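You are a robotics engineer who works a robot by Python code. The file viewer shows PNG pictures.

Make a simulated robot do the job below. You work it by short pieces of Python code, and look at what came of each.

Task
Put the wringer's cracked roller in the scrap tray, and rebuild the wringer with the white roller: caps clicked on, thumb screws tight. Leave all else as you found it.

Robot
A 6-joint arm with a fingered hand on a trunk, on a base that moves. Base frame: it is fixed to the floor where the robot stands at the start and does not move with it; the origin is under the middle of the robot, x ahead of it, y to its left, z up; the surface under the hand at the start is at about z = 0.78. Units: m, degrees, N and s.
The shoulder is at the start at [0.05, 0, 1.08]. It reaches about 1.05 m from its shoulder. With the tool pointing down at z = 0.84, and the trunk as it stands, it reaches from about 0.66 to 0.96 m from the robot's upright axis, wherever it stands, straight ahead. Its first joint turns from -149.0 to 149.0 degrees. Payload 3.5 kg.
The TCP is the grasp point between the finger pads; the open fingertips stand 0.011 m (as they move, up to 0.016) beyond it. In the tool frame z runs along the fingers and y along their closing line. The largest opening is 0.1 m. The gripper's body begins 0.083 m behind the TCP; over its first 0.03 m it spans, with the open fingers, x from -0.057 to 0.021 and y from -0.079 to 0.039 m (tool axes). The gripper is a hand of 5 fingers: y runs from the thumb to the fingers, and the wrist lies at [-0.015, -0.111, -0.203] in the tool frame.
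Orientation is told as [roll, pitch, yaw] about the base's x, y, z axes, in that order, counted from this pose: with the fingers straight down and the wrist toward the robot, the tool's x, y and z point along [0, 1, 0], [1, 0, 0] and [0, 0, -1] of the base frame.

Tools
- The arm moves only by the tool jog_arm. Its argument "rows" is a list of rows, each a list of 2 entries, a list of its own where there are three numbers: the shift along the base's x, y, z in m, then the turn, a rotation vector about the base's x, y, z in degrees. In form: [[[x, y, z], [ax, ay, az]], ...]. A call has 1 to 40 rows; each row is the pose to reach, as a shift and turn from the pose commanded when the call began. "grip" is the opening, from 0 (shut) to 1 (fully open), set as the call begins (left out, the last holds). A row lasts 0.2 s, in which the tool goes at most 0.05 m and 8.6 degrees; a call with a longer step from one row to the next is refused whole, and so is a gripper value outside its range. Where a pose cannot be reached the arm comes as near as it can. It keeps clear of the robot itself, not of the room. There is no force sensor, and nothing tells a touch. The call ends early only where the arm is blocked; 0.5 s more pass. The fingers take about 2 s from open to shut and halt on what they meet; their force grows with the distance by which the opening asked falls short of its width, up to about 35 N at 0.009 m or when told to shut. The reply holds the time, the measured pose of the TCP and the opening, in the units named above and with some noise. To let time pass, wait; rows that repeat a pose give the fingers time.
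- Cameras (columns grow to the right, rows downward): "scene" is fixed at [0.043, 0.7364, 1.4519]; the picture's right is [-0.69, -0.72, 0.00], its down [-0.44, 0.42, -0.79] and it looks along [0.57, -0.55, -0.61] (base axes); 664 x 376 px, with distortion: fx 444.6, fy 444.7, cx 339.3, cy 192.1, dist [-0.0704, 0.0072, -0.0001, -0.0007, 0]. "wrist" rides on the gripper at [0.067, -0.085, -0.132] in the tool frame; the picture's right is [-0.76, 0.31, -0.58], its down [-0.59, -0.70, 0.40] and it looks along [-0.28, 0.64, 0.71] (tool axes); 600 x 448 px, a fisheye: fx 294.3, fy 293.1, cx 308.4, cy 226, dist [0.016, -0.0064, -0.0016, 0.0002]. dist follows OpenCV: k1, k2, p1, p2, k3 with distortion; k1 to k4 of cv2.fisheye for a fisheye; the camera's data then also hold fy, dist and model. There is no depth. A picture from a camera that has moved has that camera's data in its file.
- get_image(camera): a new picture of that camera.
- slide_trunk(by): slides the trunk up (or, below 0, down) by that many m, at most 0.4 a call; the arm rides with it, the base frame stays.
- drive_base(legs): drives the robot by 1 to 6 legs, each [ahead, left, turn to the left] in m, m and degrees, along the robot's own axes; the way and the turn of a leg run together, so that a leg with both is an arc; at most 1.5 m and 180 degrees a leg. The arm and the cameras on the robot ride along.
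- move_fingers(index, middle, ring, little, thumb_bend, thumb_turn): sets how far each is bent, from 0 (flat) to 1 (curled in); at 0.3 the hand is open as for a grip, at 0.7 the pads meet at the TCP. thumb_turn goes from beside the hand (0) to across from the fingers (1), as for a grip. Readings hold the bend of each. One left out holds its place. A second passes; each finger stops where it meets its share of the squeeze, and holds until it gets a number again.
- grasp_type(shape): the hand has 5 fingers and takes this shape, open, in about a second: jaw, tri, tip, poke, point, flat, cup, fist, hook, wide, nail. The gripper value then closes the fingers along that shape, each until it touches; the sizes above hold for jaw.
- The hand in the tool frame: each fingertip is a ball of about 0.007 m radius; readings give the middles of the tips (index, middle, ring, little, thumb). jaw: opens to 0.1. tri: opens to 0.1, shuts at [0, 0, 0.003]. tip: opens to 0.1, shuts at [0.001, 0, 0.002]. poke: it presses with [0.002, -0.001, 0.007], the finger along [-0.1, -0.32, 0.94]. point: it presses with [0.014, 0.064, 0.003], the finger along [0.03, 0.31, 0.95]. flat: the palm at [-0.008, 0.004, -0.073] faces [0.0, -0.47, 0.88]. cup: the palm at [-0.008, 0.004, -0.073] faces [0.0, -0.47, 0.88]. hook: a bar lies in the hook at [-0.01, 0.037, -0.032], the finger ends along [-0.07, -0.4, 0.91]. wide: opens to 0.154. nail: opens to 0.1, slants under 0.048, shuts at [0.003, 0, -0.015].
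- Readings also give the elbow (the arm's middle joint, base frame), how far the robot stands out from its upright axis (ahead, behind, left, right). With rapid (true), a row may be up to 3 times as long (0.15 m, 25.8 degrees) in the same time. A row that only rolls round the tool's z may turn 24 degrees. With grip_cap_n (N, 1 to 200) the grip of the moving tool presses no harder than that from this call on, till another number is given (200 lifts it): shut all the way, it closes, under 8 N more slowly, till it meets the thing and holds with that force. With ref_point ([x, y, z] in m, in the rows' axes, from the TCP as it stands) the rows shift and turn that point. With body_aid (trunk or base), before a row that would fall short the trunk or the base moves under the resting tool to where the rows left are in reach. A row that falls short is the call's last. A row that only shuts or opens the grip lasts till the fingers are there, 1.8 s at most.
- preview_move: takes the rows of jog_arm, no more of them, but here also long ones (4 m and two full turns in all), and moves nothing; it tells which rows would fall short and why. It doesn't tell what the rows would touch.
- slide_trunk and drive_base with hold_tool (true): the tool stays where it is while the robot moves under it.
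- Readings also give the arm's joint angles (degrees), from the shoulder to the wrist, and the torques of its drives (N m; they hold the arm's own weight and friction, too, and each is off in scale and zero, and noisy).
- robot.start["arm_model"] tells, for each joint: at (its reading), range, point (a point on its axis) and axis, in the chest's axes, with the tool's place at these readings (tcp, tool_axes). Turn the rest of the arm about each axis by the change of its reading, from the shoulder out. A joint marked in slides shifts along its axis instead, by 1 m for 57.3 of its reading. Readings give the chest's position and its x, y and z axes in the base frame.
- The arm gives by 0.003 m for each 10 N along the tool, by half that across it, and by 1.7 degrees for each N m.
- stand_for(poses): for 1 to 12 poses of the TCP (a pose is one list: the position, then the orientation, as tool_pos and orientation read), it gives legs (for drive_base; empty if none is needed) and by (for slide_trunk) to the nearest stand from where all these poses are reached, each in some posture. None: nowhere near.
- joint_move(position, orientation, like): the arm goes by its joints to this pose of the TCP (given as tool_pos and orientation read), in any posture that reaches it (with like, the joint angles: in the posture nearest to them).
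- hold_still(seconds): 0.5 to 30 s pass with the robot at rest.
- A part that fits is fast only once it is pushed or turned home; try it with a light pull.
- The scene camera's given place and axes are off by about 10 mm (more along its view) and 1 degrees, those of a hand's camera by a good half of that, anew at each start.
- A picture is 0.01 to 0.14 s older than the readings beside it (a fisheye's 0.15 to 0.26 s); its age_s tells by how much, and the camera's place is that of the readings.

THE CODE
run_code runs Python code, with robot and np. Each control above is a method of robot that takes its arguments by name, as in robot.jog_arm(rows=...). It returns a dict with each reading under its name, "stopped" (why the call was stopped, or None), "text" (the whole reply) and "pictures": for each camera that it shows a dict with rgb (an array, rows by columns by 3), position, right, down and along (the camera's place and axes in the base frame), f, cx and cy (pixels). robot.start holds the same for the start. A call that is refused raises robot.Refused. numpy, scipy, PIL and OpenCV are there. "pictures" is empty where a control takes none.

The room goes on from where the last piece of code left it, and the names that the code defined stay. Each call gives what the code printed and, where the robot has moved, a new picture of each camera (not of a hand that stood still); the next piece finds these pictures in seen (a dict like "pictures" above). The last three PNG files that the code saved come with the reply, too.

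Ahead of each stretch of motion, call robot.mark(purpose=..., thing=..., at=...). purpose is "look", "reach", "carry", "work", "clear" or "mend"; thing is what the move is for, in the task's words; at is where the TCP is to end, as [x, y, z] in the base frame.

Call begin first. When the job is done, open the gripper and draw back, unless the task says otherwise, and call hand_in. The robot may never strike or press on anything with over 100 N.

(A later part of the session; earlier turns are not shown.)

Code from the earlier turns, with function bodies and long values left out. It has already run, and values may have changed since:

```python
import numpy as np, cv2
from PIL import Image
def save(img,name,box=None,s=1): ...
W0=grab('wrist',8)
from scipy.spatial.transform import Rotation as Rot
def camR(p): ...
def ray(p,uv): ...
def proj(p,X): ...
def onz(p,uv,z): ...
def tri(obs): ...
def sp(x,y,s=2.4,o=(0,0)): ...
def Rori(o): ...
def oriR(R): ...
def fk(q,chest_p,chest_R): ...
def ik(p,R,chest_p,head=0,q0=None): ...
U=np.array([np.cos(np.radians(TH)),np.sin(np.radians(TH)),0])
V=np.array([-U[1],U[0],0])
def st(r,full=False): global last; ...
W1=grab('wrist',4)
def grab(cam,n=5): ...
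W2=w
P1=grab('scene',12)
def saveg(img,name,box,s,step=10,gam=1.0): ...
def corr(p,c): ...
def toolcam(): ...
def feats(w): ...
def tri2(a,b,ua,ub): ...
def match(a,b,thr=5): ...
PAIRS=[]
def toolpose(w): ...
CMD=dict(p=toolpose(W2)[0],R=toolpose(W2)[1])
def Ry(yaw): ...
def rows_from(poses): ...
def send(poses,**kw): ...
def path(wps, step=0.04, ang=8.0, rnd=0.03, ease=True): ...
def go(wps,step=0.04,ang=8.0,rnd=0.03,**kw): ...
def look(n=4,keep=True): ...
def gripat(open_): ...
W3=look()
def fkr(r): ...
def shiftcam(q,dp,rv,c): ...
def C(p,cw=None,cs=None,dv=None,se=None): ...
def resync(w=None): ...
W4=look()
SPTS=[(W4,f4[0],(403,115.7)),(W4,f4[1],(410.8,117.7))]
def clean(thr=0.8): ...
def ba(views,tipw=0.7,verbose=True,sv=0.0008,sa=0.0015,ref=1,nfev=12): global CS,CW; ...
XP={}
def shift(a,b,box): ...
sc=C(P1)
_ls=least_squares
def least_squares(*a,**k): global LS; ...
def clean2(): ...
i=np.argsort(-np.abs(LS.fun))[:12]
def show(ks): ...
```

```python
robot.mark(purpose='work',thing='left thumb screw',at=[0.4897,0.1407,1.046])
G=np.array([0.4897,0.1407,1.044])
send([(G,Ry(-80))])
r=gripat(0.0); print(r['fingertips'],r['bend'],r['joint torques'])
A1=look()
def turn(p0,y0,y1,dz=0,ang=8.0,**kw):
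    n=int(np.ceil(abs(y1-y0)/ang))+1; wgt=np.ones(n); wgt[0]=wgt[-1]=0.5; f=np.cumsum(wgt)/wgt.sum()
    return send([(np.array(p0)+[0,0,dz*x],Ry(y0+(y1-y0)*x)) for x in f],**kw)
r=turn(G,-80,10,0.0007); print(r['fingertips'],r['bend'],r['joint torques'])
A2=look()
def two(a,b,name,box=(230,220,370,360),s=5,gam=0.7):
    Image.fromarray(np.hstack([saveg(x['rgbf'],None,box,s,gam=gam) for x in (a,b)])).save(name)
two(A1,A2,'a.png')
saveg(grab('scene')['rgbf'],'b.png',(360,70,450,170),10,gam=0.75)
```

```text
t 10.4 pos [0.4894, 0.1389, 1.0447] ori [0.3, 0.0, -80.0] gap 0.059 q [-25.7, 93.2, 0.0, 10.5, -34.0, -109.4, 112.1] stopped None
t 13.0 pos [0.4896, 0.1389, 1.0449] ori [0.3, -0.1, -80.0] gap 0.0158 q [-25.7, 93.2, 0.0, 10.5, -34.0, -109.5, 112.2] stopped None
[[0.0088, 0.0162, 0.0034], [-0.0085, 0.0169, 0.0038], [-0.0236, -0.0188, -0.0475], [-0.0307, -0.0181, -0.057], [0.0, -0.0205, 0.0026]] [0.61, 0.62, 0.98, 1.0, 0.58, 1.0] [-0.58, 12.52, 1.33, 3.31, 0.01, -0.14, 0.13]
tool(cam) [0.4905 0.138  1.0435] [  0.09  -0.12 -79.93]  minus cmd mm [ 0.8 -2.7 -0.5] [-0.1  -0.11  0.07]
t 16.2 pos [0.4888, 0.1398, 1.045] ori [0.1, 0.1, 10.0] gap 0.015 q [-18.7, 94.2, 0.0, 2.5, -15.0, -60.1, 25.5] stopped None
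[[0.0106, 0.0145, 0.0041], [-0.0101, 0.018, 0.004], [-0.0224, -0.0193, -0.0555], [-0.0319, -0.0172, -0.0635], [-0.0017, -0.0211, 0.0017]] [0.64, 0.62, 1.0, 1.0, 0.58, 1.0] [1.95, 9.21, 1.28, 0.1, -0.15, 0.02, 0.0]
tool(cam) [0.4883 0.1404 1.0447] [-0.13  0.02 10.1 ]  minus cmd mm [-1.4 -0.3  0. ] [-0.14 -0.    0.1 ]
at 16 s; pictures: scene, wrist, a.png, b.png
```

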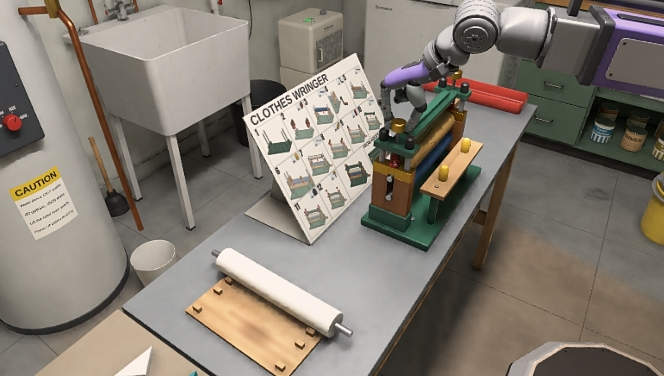

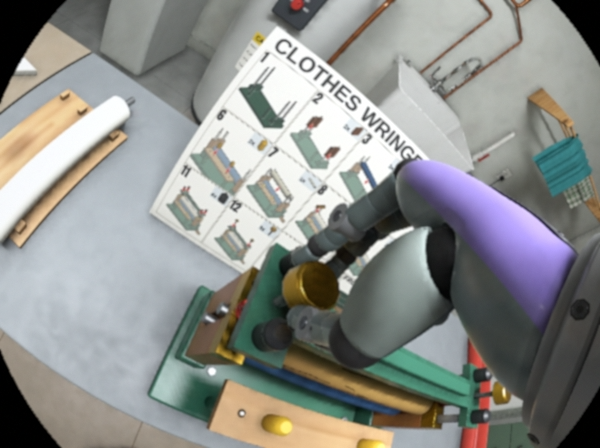

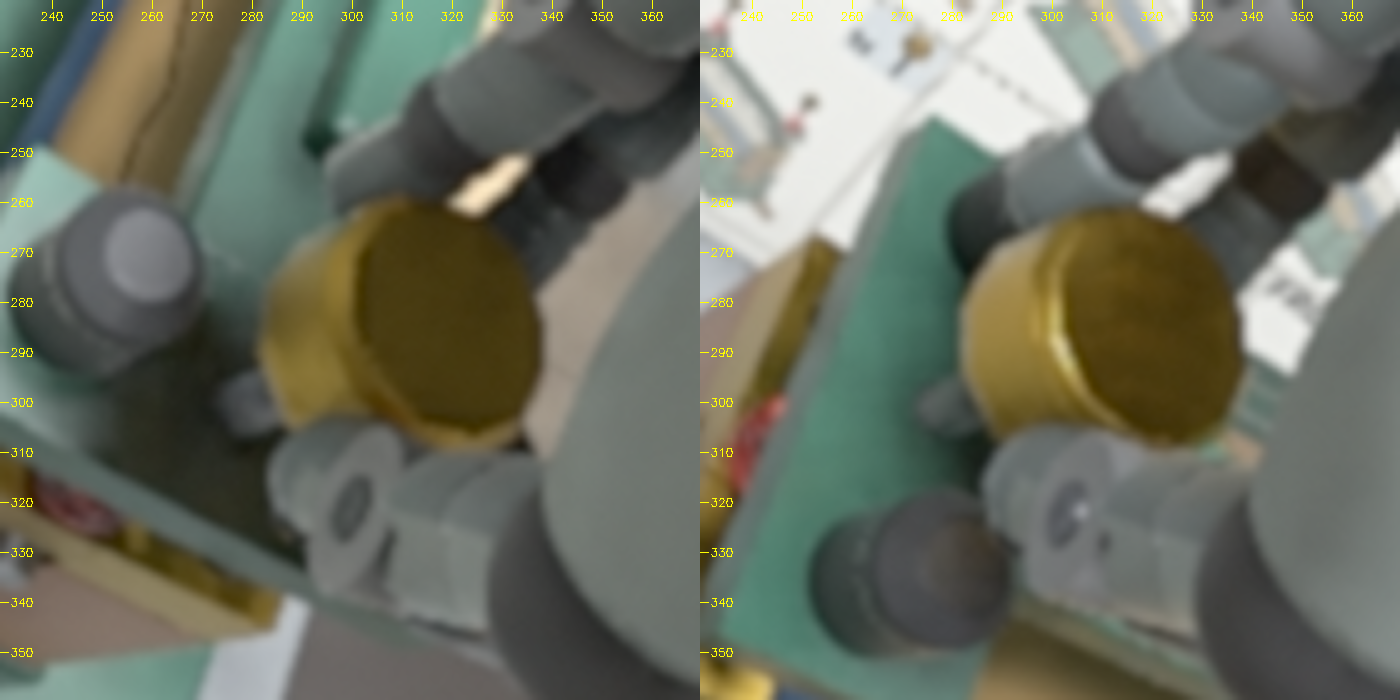

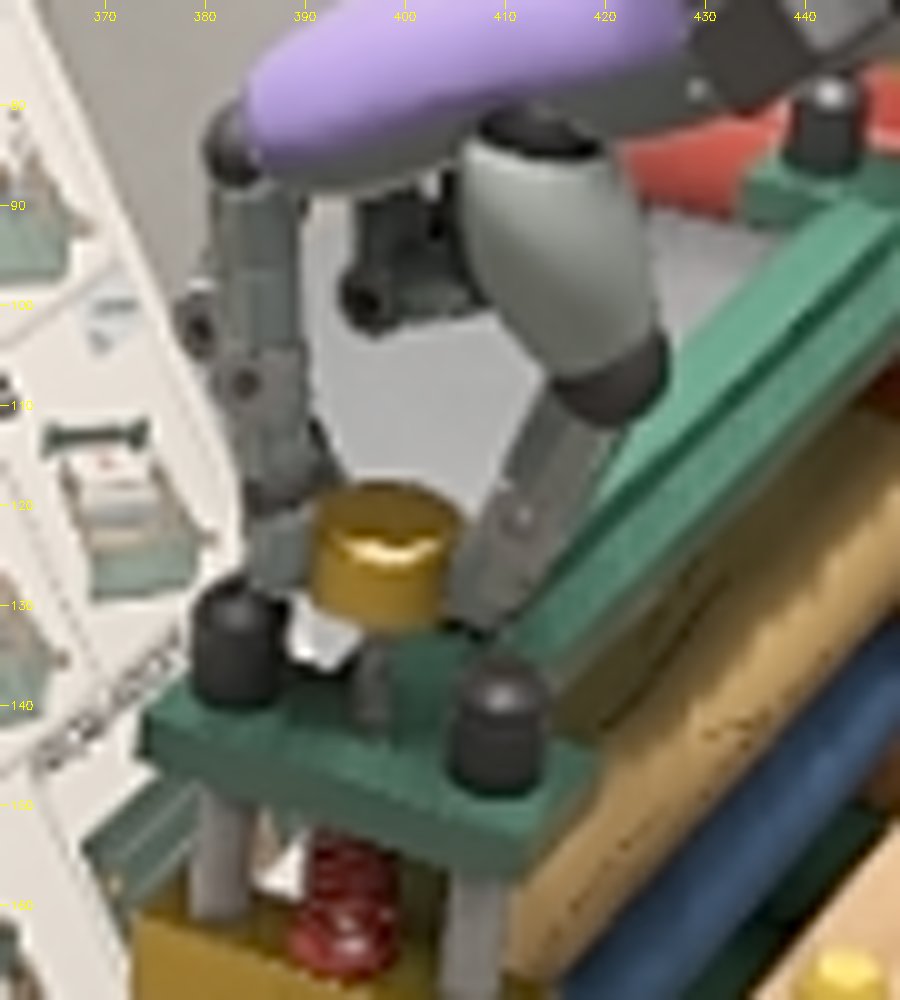

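```python
S2=grab('scene',8)
ps=[(CMD['p']+[0,0,0.0015],Ry(y)) for y in (100,130,140,150)]
print(robot.preview_move(rows=rows_from(ps))['text'])
r=turn(CMD['p'],10,145,0.0015); print(r['fingertips'],r['bend'],r['joint torques'])
A3=look(); S3=grab('scene',8)
two(A2,A3,'a.png')
Image.fromarray(np.hstack([saveg(x['rgbf'],None,(370,105,425,175),9,gam=0.75) for x in (P1,S2,S3)])).save('b.png')
```

```text
would fall short: row 2, 3, 4 (row 2: the arm would meet the robot's body; short by 0.0 m and 28.0 degrees; another posture of the arm reaches the last pose; with body_aid the robot looks for a place from which the rows are in reach)
fingertips at the last pose, as now bent (base frame): [[0.471, 0.138, 1.042], [0.479, 0.157, 1.042], [0.517, 0.151, 1.101], [0.52, 0.159, 1.109], [0.508, 0.131, 1.044]]
t 19.4 pos [0.4885, 0.1396, 1.0455] ori [0.2, -0.1, 101.9] gap 0.0154 q [-6.0, 93.6, 0.0, 8.2, 36.8, -88.5, -81.9] stopped None
[[0.0055, 0.0159, 0.0039], [-0.0039, 0.0168, 0.0041], [-0.0224, -0.0193, -0.0555], [-0.0319, -0.0172, -0.0635], [0.0015, -0.0218, 0.0029]] [0.62, 0.61, 1.0, 1.0, 0.57, 1.0] [1.12, 11.69, 0.82, 4.1, 0.27, 0.28, 0.03]
tool(cam) [0.4874 0.1407 1.0446] [  0.07  -0.08 101.91]  minus cmd mm [-2.3 -0.  -1.6] [  0.03   0.11 -43.09]
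at 19 s; pictures: scene, wrist, a.png, b.png
```

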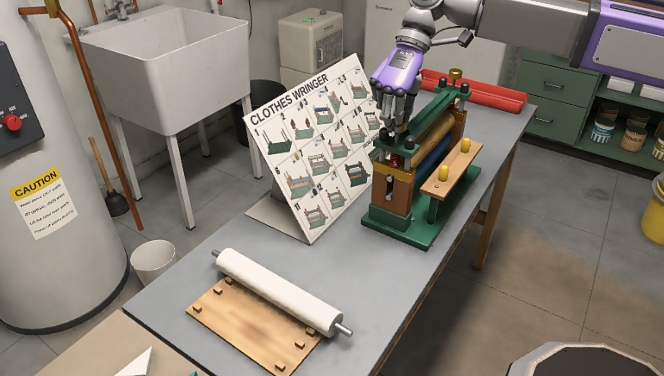

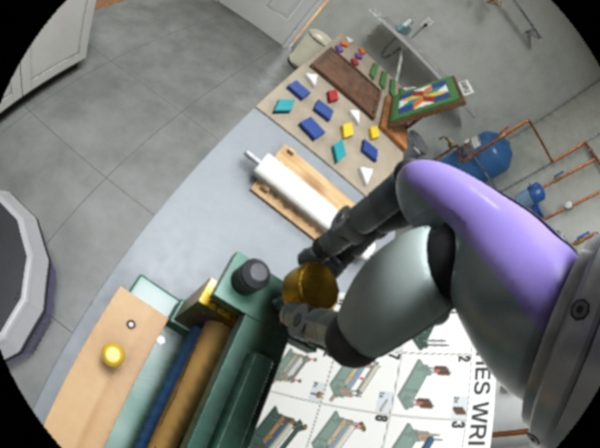

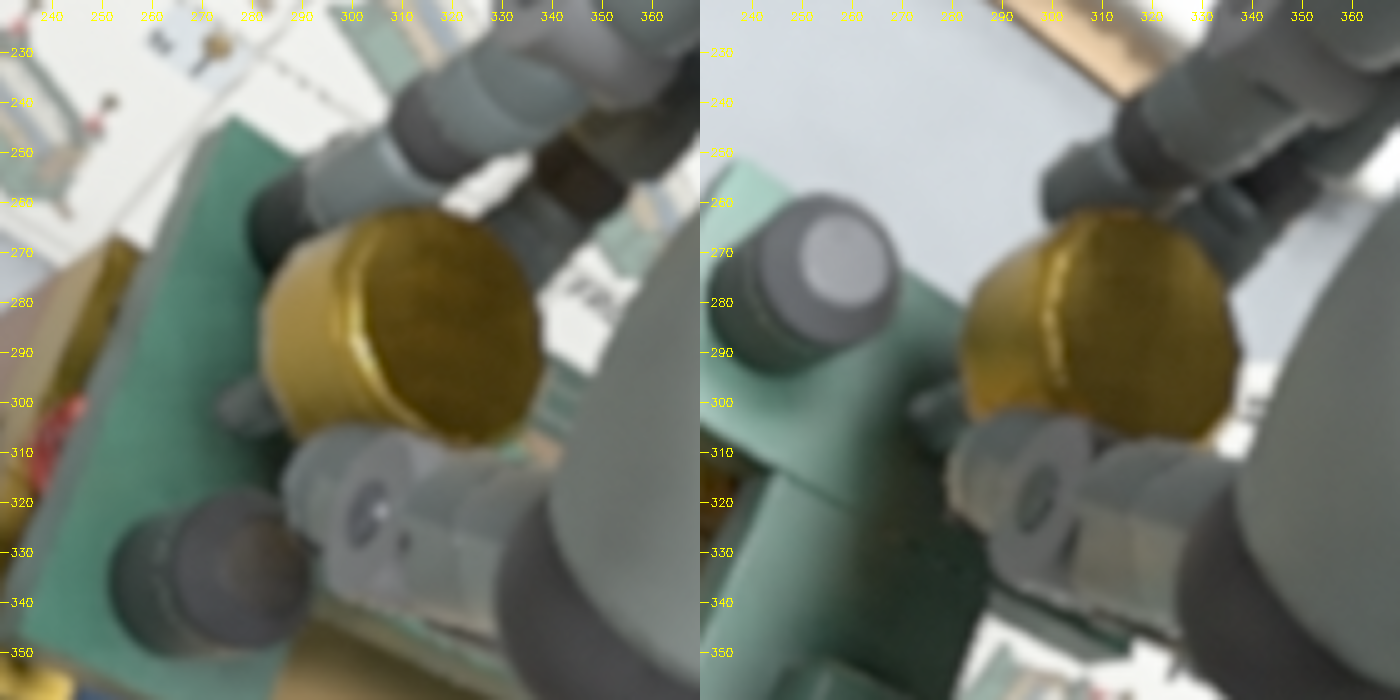

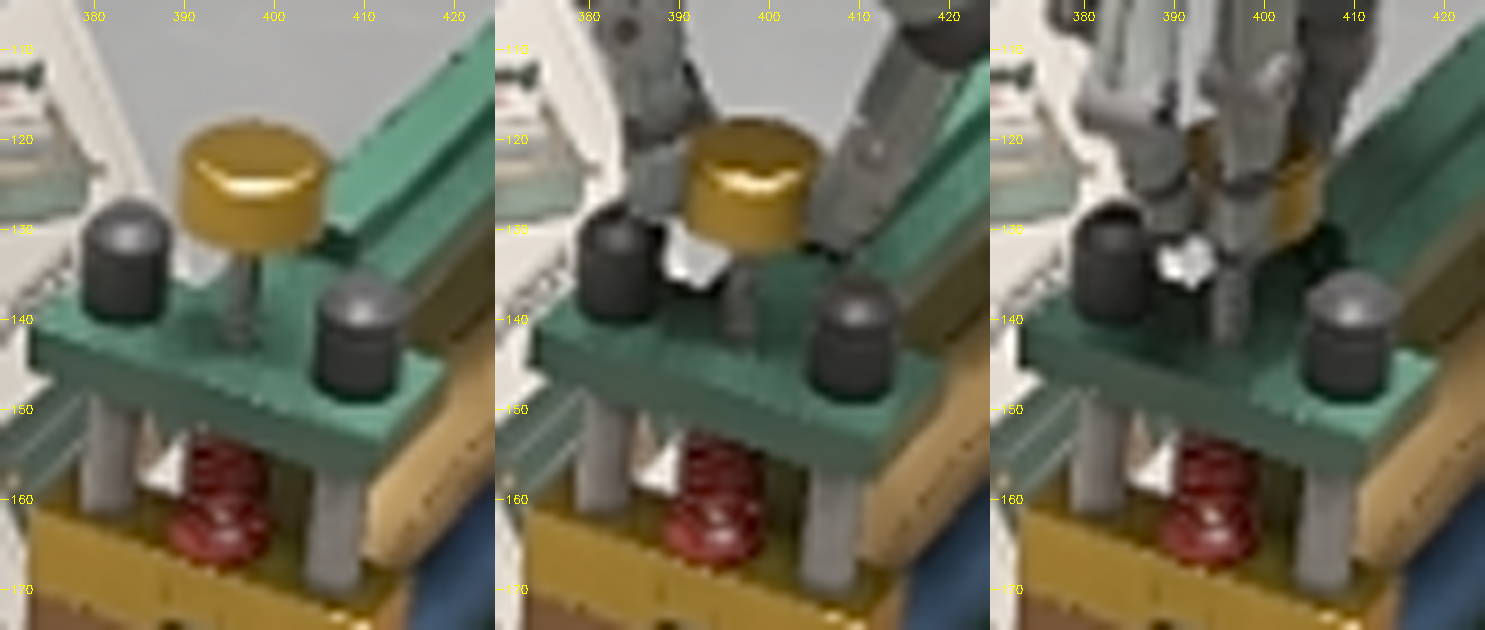

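```python
print(last['text'][:400])
CMD['R']=Ry(101.9); CMD['p']=G+[0,0,0.0017]
def send(poses,**kw):
    out=None
    while poses:
        part,poses=poses[:40],poses[40:]
        out=robot.jog_arm(rows=rows_from(part),**kw); kw.pop('grip',None)
        CMD['p'],CMD['R']=np.array(part[-1][0],float),part[-1][1].copy()
        extra=[l for l in out['text'].split('\n') if l.split(':')[0] not in ('clock','tool_pos','orientation','finger_gap','shape','bend','fingertips','joint angles','joint torques','elbow','trunk travel left (down, up)','robot x, y, heading','stands out','chest position','chest axes')]
        if extra: print('!!',extra)
        if out['stopped']:
            print('STOPPED',out['stopped']); break
    st(out); return out
def st(r,full=False):
    global last
    last=r
    print('t',r['clock'],'pos',r['tool_pos'],'ori',r['orientation'],'gap',r['finger_gap'],'tq',r['joint torques'],'tips',np.round(np.array(r['fingertips'])[[0,1,4]]*1000,1).tolist())
    if full: print(r['text'])
r=send([(CMD['p']+[0,0,d],CMD['R']) for d in (0.002,0.004)])
A4=look(); S4=grab('scene',8)
two(A3,A4,'a.png')
Image.fromarray(np.hstack([saveg(x['rgbf'],None,(370,105,425,175),9,gam=0.75) for x in (P1,S3,S4)])).save('b.png')
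```

```text
clock: 19.4
tool_pos: [0.4885, 0.1396, 1.0455]
orientation: [0.2, -0.1, 101.9]
finger_gap: 0.0154
shape: tri
bend: [0.62, 0.61, 1.0, 1.0, 0.57, 1.0]
fingertips: [[0.0055, 0.0159, 0.0039], [-0.0039, 0.0168, 0.0041], [-0.0224, -0.0193, -0.0555], [-0.0319, -0.0172, -0.0635], [0.0015, -0.0218, 0.0029]]
joint angles: [-6.0, 93.6, 0.0, 8.2, 36.8, -88.5, -81.9]
joint torques: [1.12, 11.69, 0.82, 4.1, 0.2
!! ["out of reach, approached as far as the arm can: row 2 (row 2: the arm would meet the robot's body; short by 0.005 m and 0.0 degrees)", "joints allow a turn about the tool's z of: [190.0, 0.0]"]
t 20.3 pos [0.4875, 0.1393, 1.0457] ori [0.4, -0.1, 102.0] gap 0.0137 tq [1.33, 12.29, 0.98, 6.81, 0.39, 0.76, -0.05] tips [[10.6, 12.9, 4.2], [-8.6, 18.5, 4.4], [-4.3, -22.3, 1.6]]
tool(cam) [0.486  0.1399 1.0457] [  0.27  -0.21 102.11]  minus cmd mm [-3.7 -0.8 -4. ] [0.14 0.31 0.21]
at 20 s; pictures: scene, wrist, a.png, b.png
```

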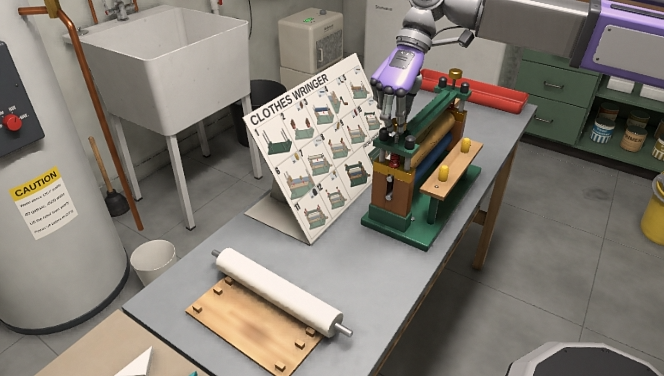

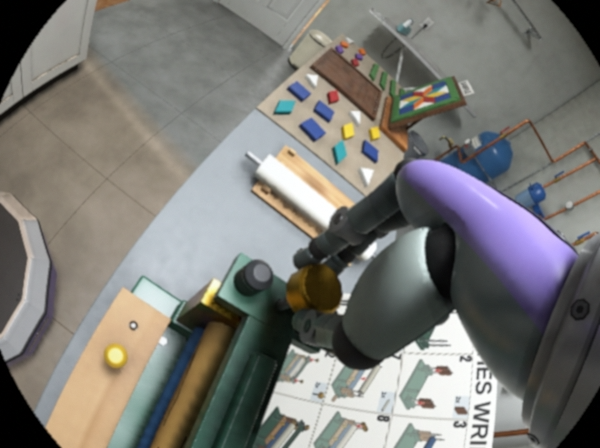

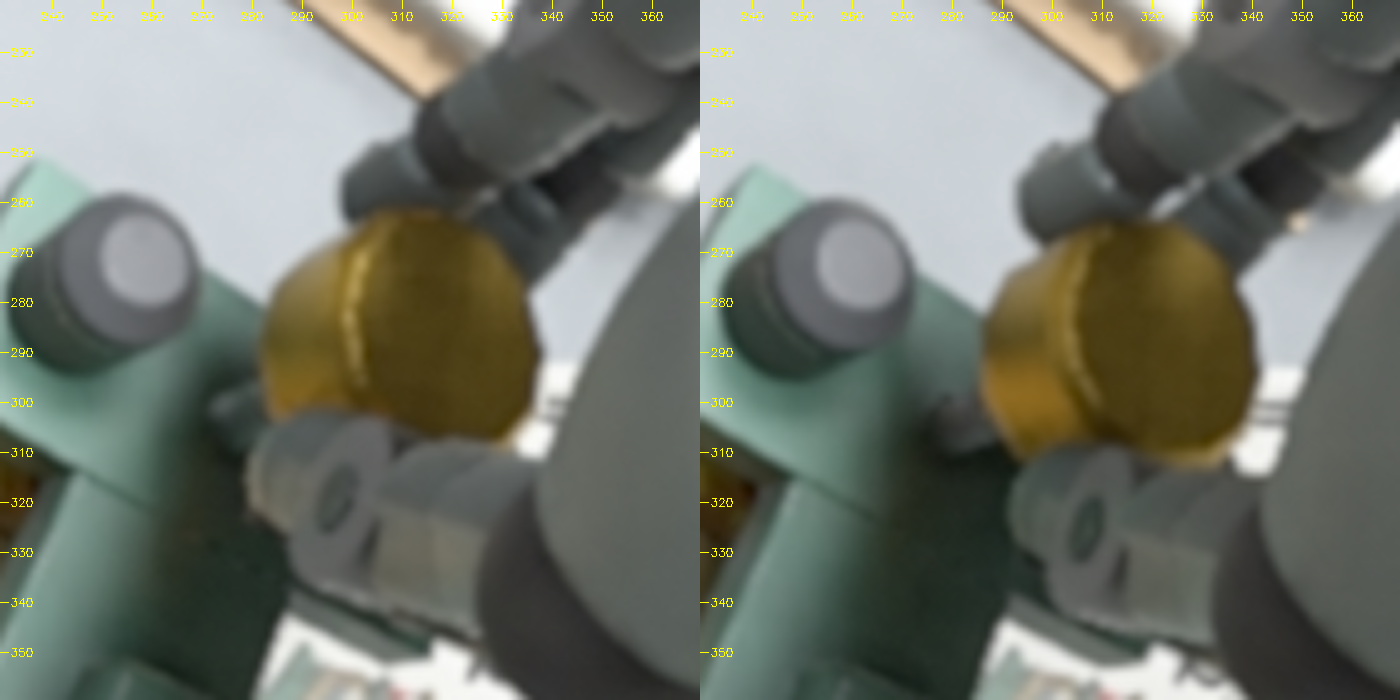

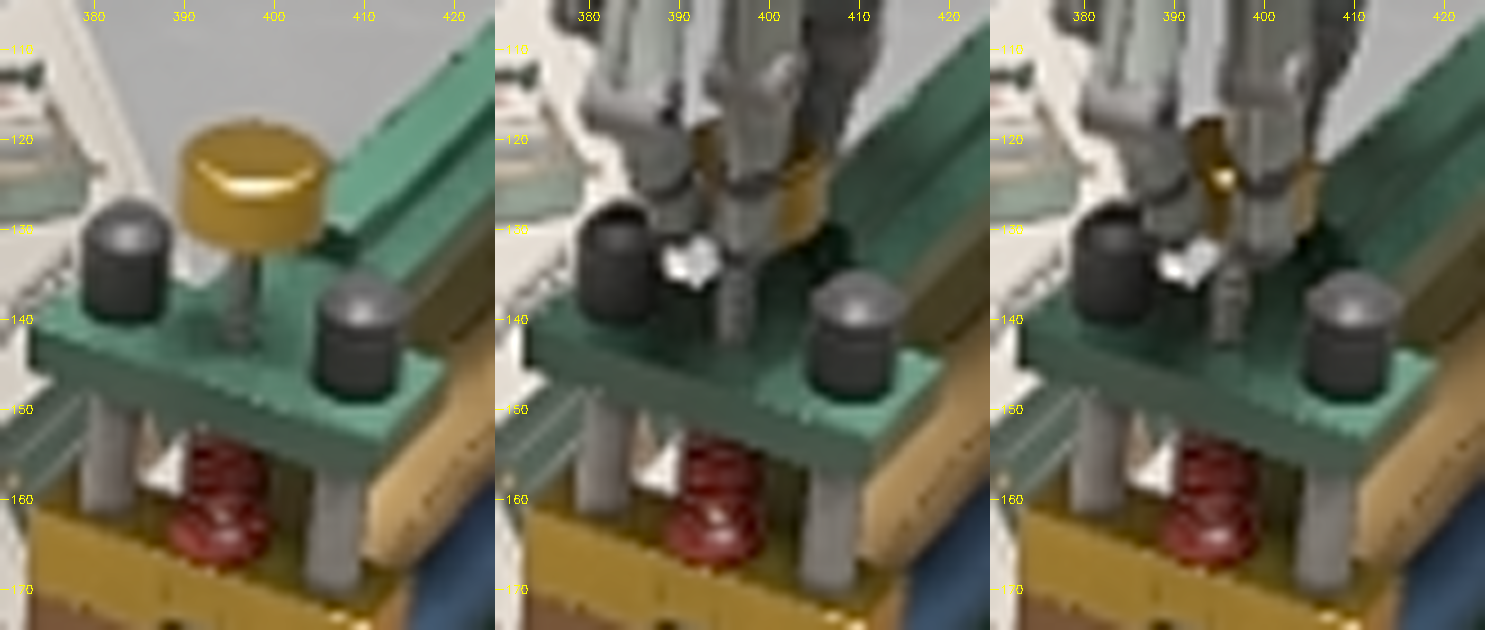

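```python
import re,ast
def prevtips(sh,rv=(0,0,0)):
    r=robot.preview_move(rows=[[list(map(float,sh)),list(map(float,rv))]])
    m=re.search(r'\(base frame\): (\[\[.*\]\])',r['text']); return np.array(ast.literal_eval(m.group(1))),r
t,r=prevtips([0,0,0]); print(r)
for i in range(3): print(prevtips([0,0,-0.0003*i])[0].ravel())
```

```text
{'stopped': None, 'text': 'every row is in reach\nfingertips at the last pose, as now bent (base frame): [[0.476, 0.151, 1.041], [0.493, 0.159, 1.041], [0.515, 0.126, 1.1], [0.524, 0.13, 1.108], [0.497, 0.119, 1.043]]', 'every row is in reach': '', 'fingertips at the last pose, as now bent (base frame)': [[0.476, 0.151, 1.041], [0.493, 0.159, 1.041], [0.515, 0.126, 1.1], [0.524, 0.13, 1.108], [0.497, 0.119, 1.043]], 'pictures': {}}
[0.476 0.151 1.041 0.493 0.159 1.041 0.515 0.126 1.1   0.524 0.13  1.108 0.497 0.119 1.043]
[0.476 0.151 1.041 0.493 0.159 1.041 0.515 0.126 1.099 0.524 0.13  1.107 0.497 0.119 1.043]
[0.476 0.151 1.04  0.493 0.159 1.04  0.515 0.126 1.099 0.524 0.13  1.107 0.497 0.119 1.042]
at 20 s; pictures: scene, wrist
```

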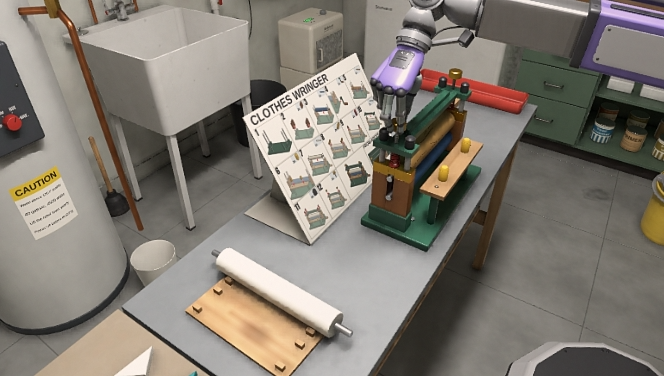

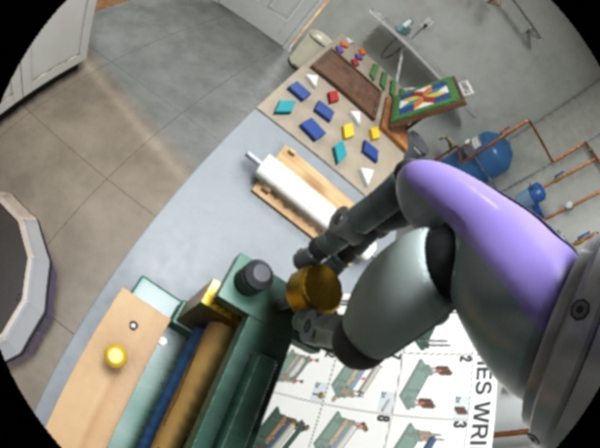

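```python
def readcmd(setit=True):
    T=[]
    for i in range(10):
        sh=np.array([1,1,-1])*(i-4.5)*0.0001; T.append(prevtips(sh)[0]-sh)
    T=np.mean(T,0); F=np.array(last['fingertips'])
    Q,rs=Rot.align_vectors(T-T.mean(0),F-F.mean(0)); R=Q.as_matrix(); p=T.mean(0)-R@F.mean(0)
    print('cmd read',p,np.round(oriR(R),2),'resid',round(rs*1000,2),' vs mine mm',np.round((p-CMD['p'])*1000,1),np.round(np.degrees(Rot.from_matrix(R@CMD['R'].T).as_rotvec()),2))
    if setit: CMD['p'],CMD['R']=p,R
    return p,R
readcmd()
```

```text
cmd read [0.4886 0.14   1.0448] [  0.59   0.02 101.71] resid 1.47  vs mine mm [-1.1 -0.7 -4.9] [-0.14  0.57 -0.19]
at 20 s; pictures: scene, wrist
```

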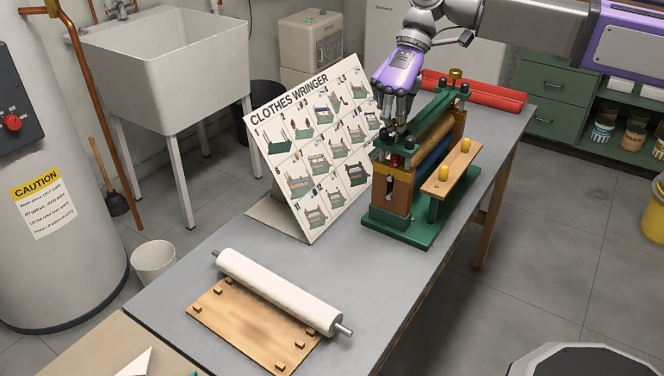

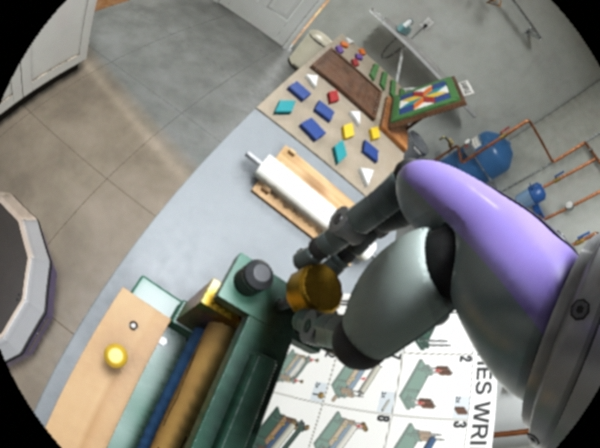

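```python
CMD['R']=Ry(101.9); CMD['p']=np.array([0.4885,0.1399,1.045])
gripat(0.42)
p=CMD['p'].copy()
r=send([(p,Ry(y)) for y in (92,72,50,28,6,-16,-38,-58,-74,-80)])
readcmd(False)
A5=look(); S5=grab('scene',8)
two(A1,A5,'a.png')
Image.fromarray(np.hstack([saveg(x['rgbf'],None,(370,105,425,175),9,gam=0.75) for x in (P1,S5)])).save('b.png')
print(shift(P1,S5,(392,115,404,136)))
```

```text
!! ["joints allow a turn about the tool's z of: [190.0, 0.0]"]
t 22.1 pos [0.4896, 0.1399, 1.0444] ori [0.1, 0.1, 101.6] gap 0.0435 tq [0.24, 12.53, 1.28, 1.73, 0.98, -0.23, 0.12] tips [[7.7, 26.9, 3.5], [-8.3, 27.6, 3.7], [1.0, -28.5, 2.7]]
!! ["joints allow a turn about the tool's z of: [10.0, -180.0]"]
t 24.5 pos [0.4892, 0.1399, 1.0453] ori [0.4, -0.2, -80.4] gap 0.0434 tq [1.25, 12.38, 0.8, 1.15, -0.41, -0.64, 0.09] tips [[7.7, 26.9, 3.5], [-8.3, 27.6, 3.7], [1.0, -28.5, 2.7]]
cmd read [0.4885 0.1397 1.0444] [ -0.73  -0.2  -79.73] resid 1.66  vs mine mm [-0.  -0.2 -0.6] [-0.32  0.68  0.27]
tool(cam) [0.4904 0.1398 1.0434] [  0.21  -0.21 -80.31]  minus cmd mm [ 1.9 -0.1 -1.6] [-0.17 -0.25 -0.31]
(array([-0.18,  0.04], dtype=float32), 0.219)
at 25 s; pictures: scene, wrist, a.png, b.png
```

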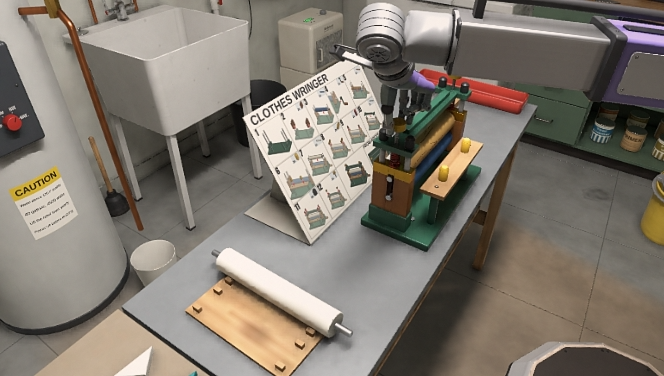

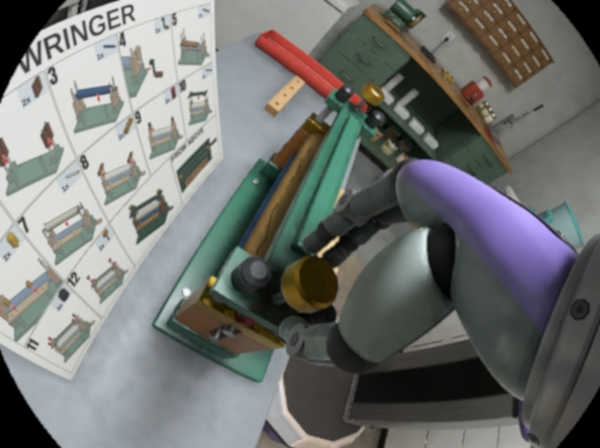

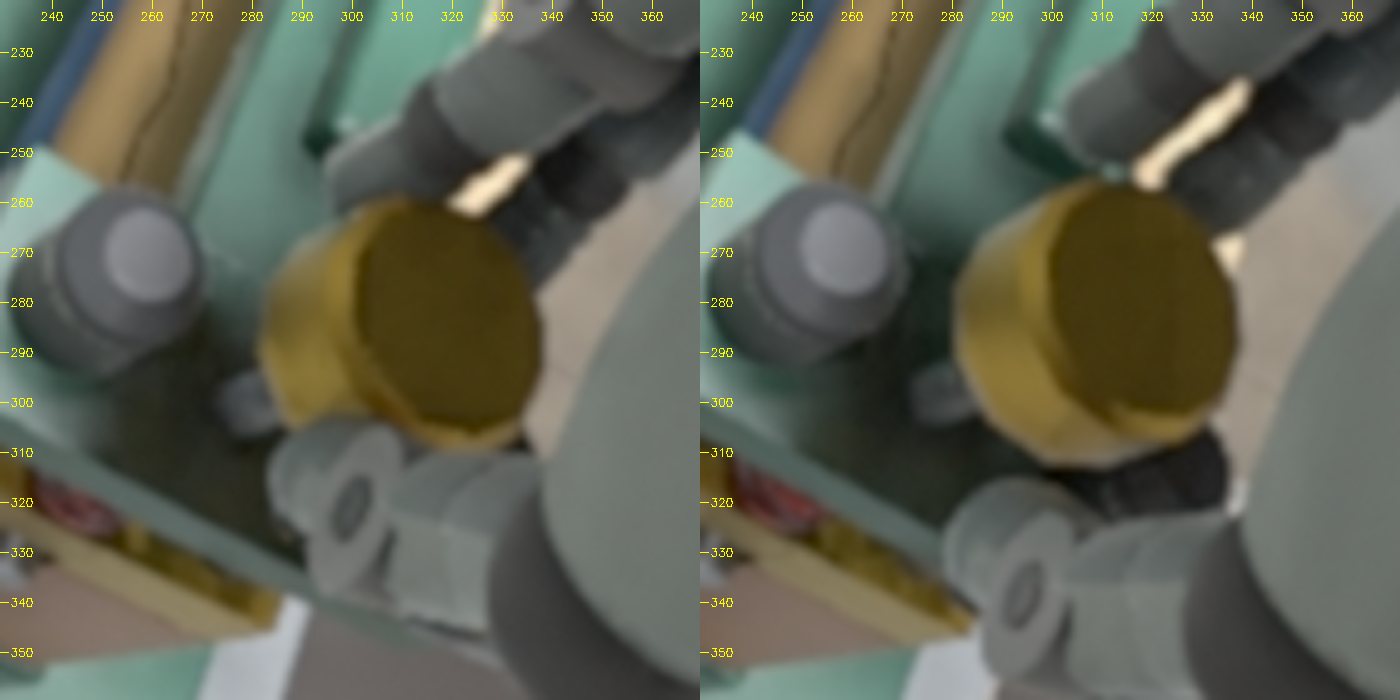

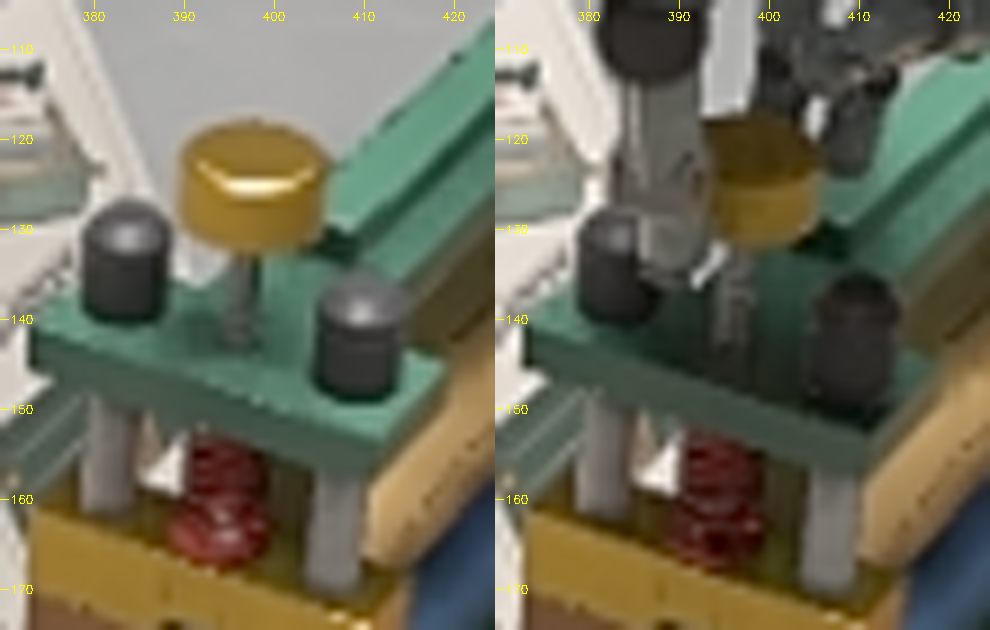

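```python
CMD['R']=Rori([0.1,-0.2,-80.35])
G2=np.array([0.4893,0.1402,1.0455])
send([(G2,Ry(-80))],grip=0.0)
print(last['clock'])
if last['finger_gap']>0.02: gripat(0.0)
r=turn(G2,-80,94,0.0015,ang=12)
A6=look(); S6=grab('scene',8)
r=send([(CMD['p']+[0,0,d],CMD['R']) for d in (0.002,0.004)])
A7=look(); S7=grab('scene',8)
two(A6,A7,'a.png')
Image.fromarray(np.hstack([saveg(x['rgbf'],None,(370,105,425,175),9,gam=0.75) for x in (P1,S6,S7)])).save('b.png')
```

```text
!! ["joints allow a turn about the tool's z of: [10.0, -180.0]"]
t 25.2 pos [0.4897, 0.1398, 1.0447] ori [-0.1, 0.2, -79.7] gap 0.0317 tq [-0.49, 12.48, 0.75, 1.98, -0.44, -0.51, 0.16] tips [[8.0, 21.6, 3.8], [-9.8, 20.9, 4.1], [-0.3, -24.1, 2.7]]
25.2
!! ["joints allow a turn about the tool's z of: [10.0, -180.0]"]
t 26.0 pos [0.4891, 0.1403, 1.0459] ori [-0.1, 0.1, -79.7] gap 0.0235 tq [-0.33, 13.49, 0.75, 3.48, -0.58, -0.17, 0.15] tips [[8.5, 19.3, 4.4], [-8.8, 19.5, 3.8], [-0.2, -18.9, 2.7]]
!! ["joints allow a turn about the tool's z of: [180.0, 0.0]"]
t 29.6 pos [0.4889, 0.1387, 1.047] ori [-0.3, 0.2, 94.3] gap 0.0172 tq [-0.21, 13.97, 1.29, 7.23, 1.49, 1.26, 0.12] tips [[11.0, 14.7, 3.4], [-12.3, 17.2, 3.9], [3.5, -19.0, 1.7]]
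tool(cam) [0.488  0.1403 1.0481] [-0.42  0.25 94.48]  minus cmd mm [-1.3  0.1  1.1] [-0.22 -0.44  0.48]
!! ["joints allow a turn about the tool's z of: [180.0, 0.0]"]
t 30.4 pos [0.4895, 0.139, 1.0476] ori [-0.4, 0.3, 94.6] gap 0.0172 tq [-0.25, 17.36, 0.82, 11.61, 1.98, 1.53, 0.05] tips [[11.0, 14.7, 3.4], [-12.3, 17.2, 3.9], [3.4, -19.2, 1.7]]
tool(cam) [0.4901 0.1387 1.0478] [-0.38  0.21 94.53]  minus cmd mm [ 0.8 -1.5 -3.2] [-0.18 -0.39  0.53]
at 30 s; pictures: scene, wrist, a.png, b.png
```

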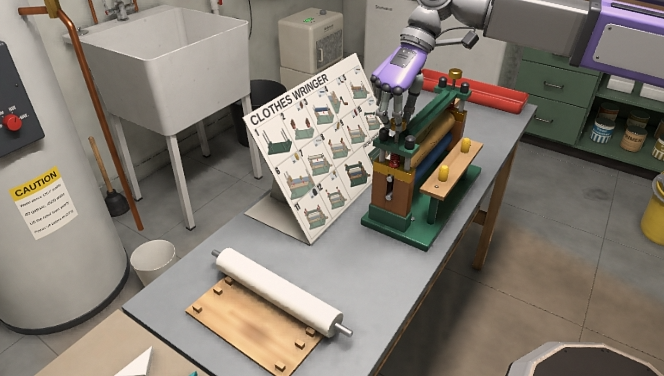

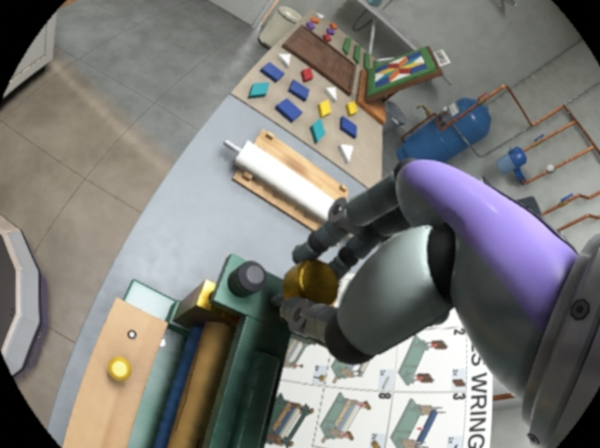

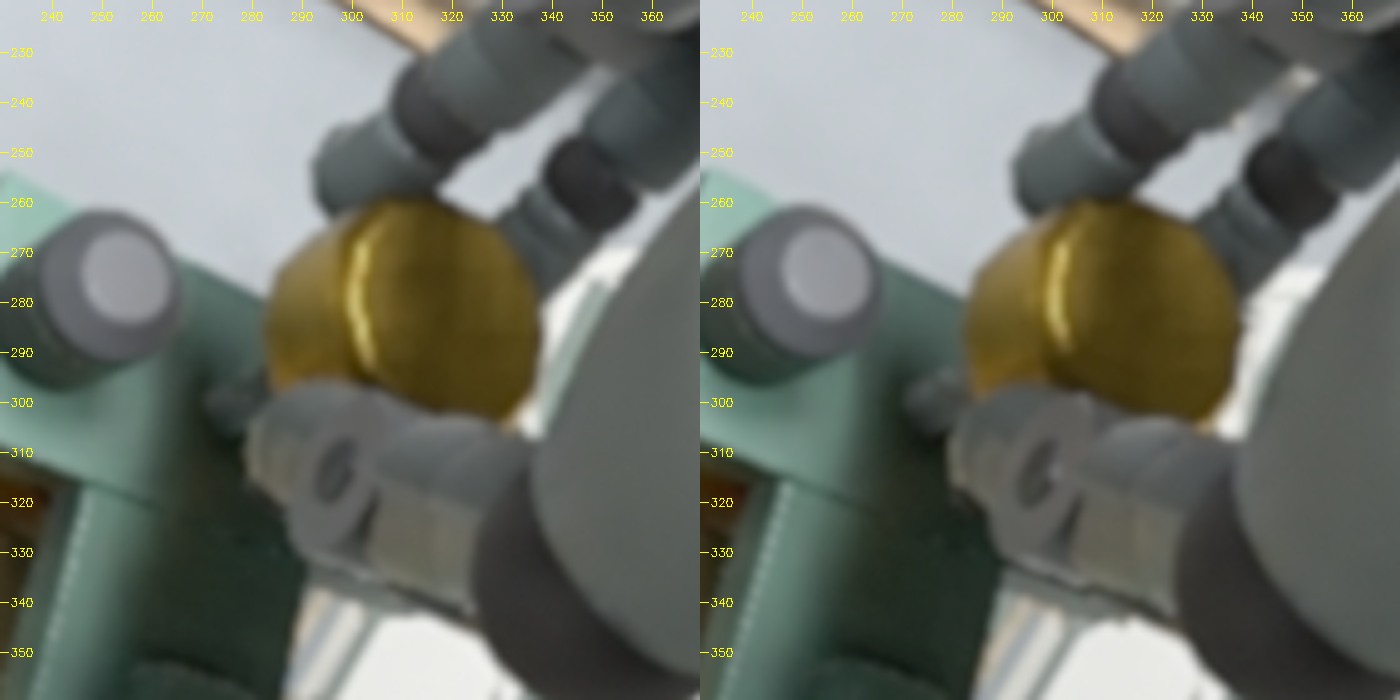

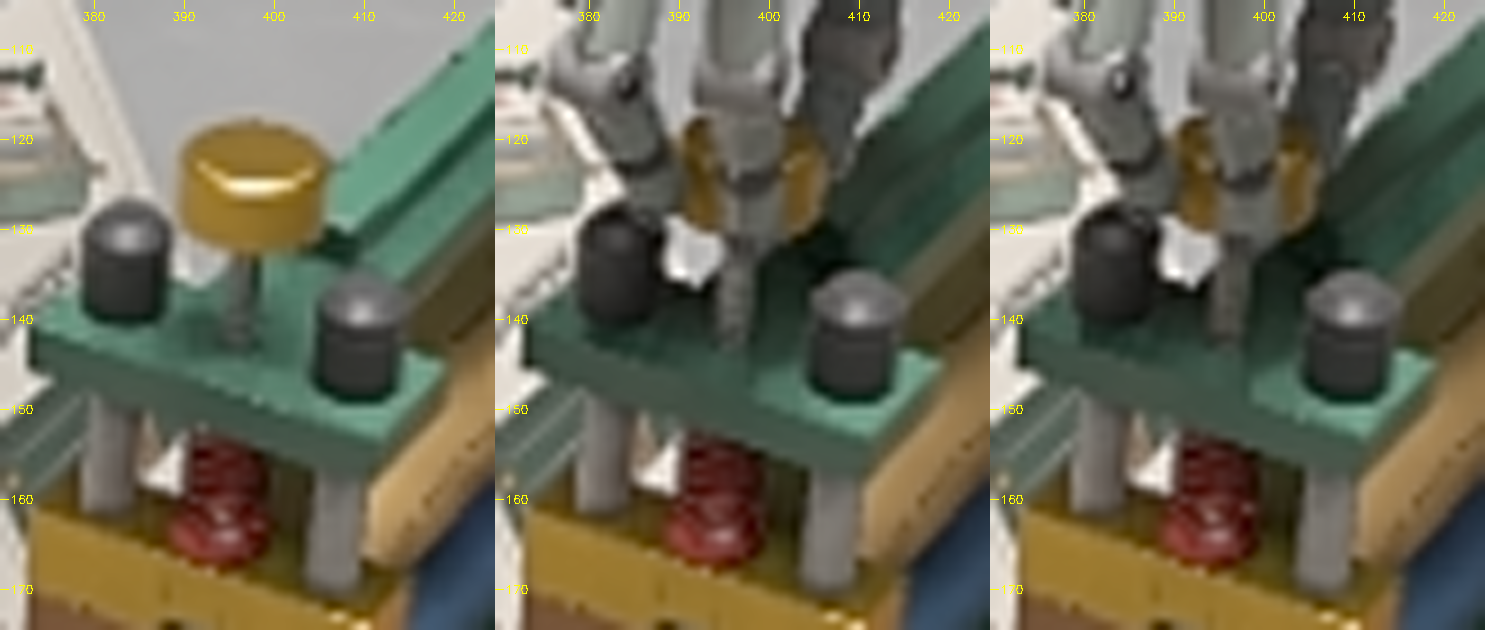

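```python
def rollback(p,y0,y1,**kw):
    n=int(np.ceil(abs(y1-y0)/22))+1; wgt=np.ones(n); wgt[0]=wgt[-1]=0.5; f=np.cumsum(wgt)/wgt.sum()
    return send([(np.array(p),Ry(y0+(y1-y0)*x)) for x in f],**kw)
def curyaw(): return oriR(CMD['R'])[2]
def stroke_out(xy,z,y0,y1,pitch=0.003,pull=0.004):
    # let go, roll back, grip, turn out, light lift at the end
    p=np.r_[xy,z]
    send([(p,CMD['R'])]*2,grip=0.42)
    rollback(p,curyaw(),y0)
    gripat(0.0)
    n=int(np.ceil(abs(y1-y0)/12))+1; wgt=np.ones(n); wgt[0]=wgt[-1]=0.5; f=np.cumsum(wgt)/wgt.sum()
    dz=pitch*(y1-y0)/360
    ps=[(p+[0,0,dz*x],Ry(y0+(y1-y0)*x)) for x in f]
    ps+=[(p+[0,0,dz+pull*k],Ry(y1)) for k in (0.5,1)]
    return send(ps)
CMD['R']=Rori([-0.25,0.2,94.4])
r=stroke_out(G2[:2],1.047,-80,94)
A8=look(); S8=grab('scene',8)
two(A7,A8,'a.png')
Image.fromarray(np.hstack([saveg(x['rgbf'],None,(370,105,425,175),9,gam=0.75) for x in (P1,S7,S8)])).save('b.png')
```

```text
!! ["joints allow a turn about the tool's z of: [180.0, 0.0]"]
t 31.3 pos [0.4901, 0.1412, 1.0475] ori [-0.3, 0.3, 94.5] gap 0.0299 tq [0.56, 11.54, 0.34, 2.95, 0.95, 0.0, 0.18] tips [[12.3, 19.4, 3.1], [-12.8, 20.5, 4.0], [3.1, -23.0, 2.5]]
!! ["joints allow a turn about the tool's z of: [10.0, -180.0]"]
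t 33.6 pos [0.4896, 0.1387, 1.0472] ori [0.3, -0.1, -80.3] gap 0.0427 tq [0.86, 12.33, 1.66, 1.79, -0.53, -0.45, 0.22] tips [[9.1, 28.3, 4.3], [-9.2, 28.3, 4.4], [-0.4, -28.6, 2.4]]
!! ["joints allow a turn about the tool's z of: [10.0, -180.0]"]
t 35.4 pos [0.4898, 0.1397, 1.0471] ori [0.0, -0.3, -80.2] gap 0.0211 tq [0.3, 13.67, 0.73, 4.53, -0.44, -0.15, 0.2] tips [[9.3, 17.9, 3.6], [-10.4, 17.4, 3.8], [1.0, -19.6, 1.4]]
!! ["joints allow a turn about the tool's z of: [180.0, 0.0]"]
t 39.5 pos [0.4941, 0.1413, 1.0495] ori [0.1, 0.0, 93.7] gap 0.0155 tq [-0.75, 14.98, 1.0, -13.73, 1.68, -2.76, 0.52] tips [[7.3, 16.8, 4.0], [-4.9, 15.5, 3.2], [-4.2, -19.7, 1.8]]
tool(cam) [0.4943 0.1415 1.0496] [ 0.11 -0.06 93.92]  minus cmd mm [ 5.   1.3 -2.9] [ 0.05  0.12 -0.08]
at 40 s; pictures: scene, wrist, a.png, b.png
```

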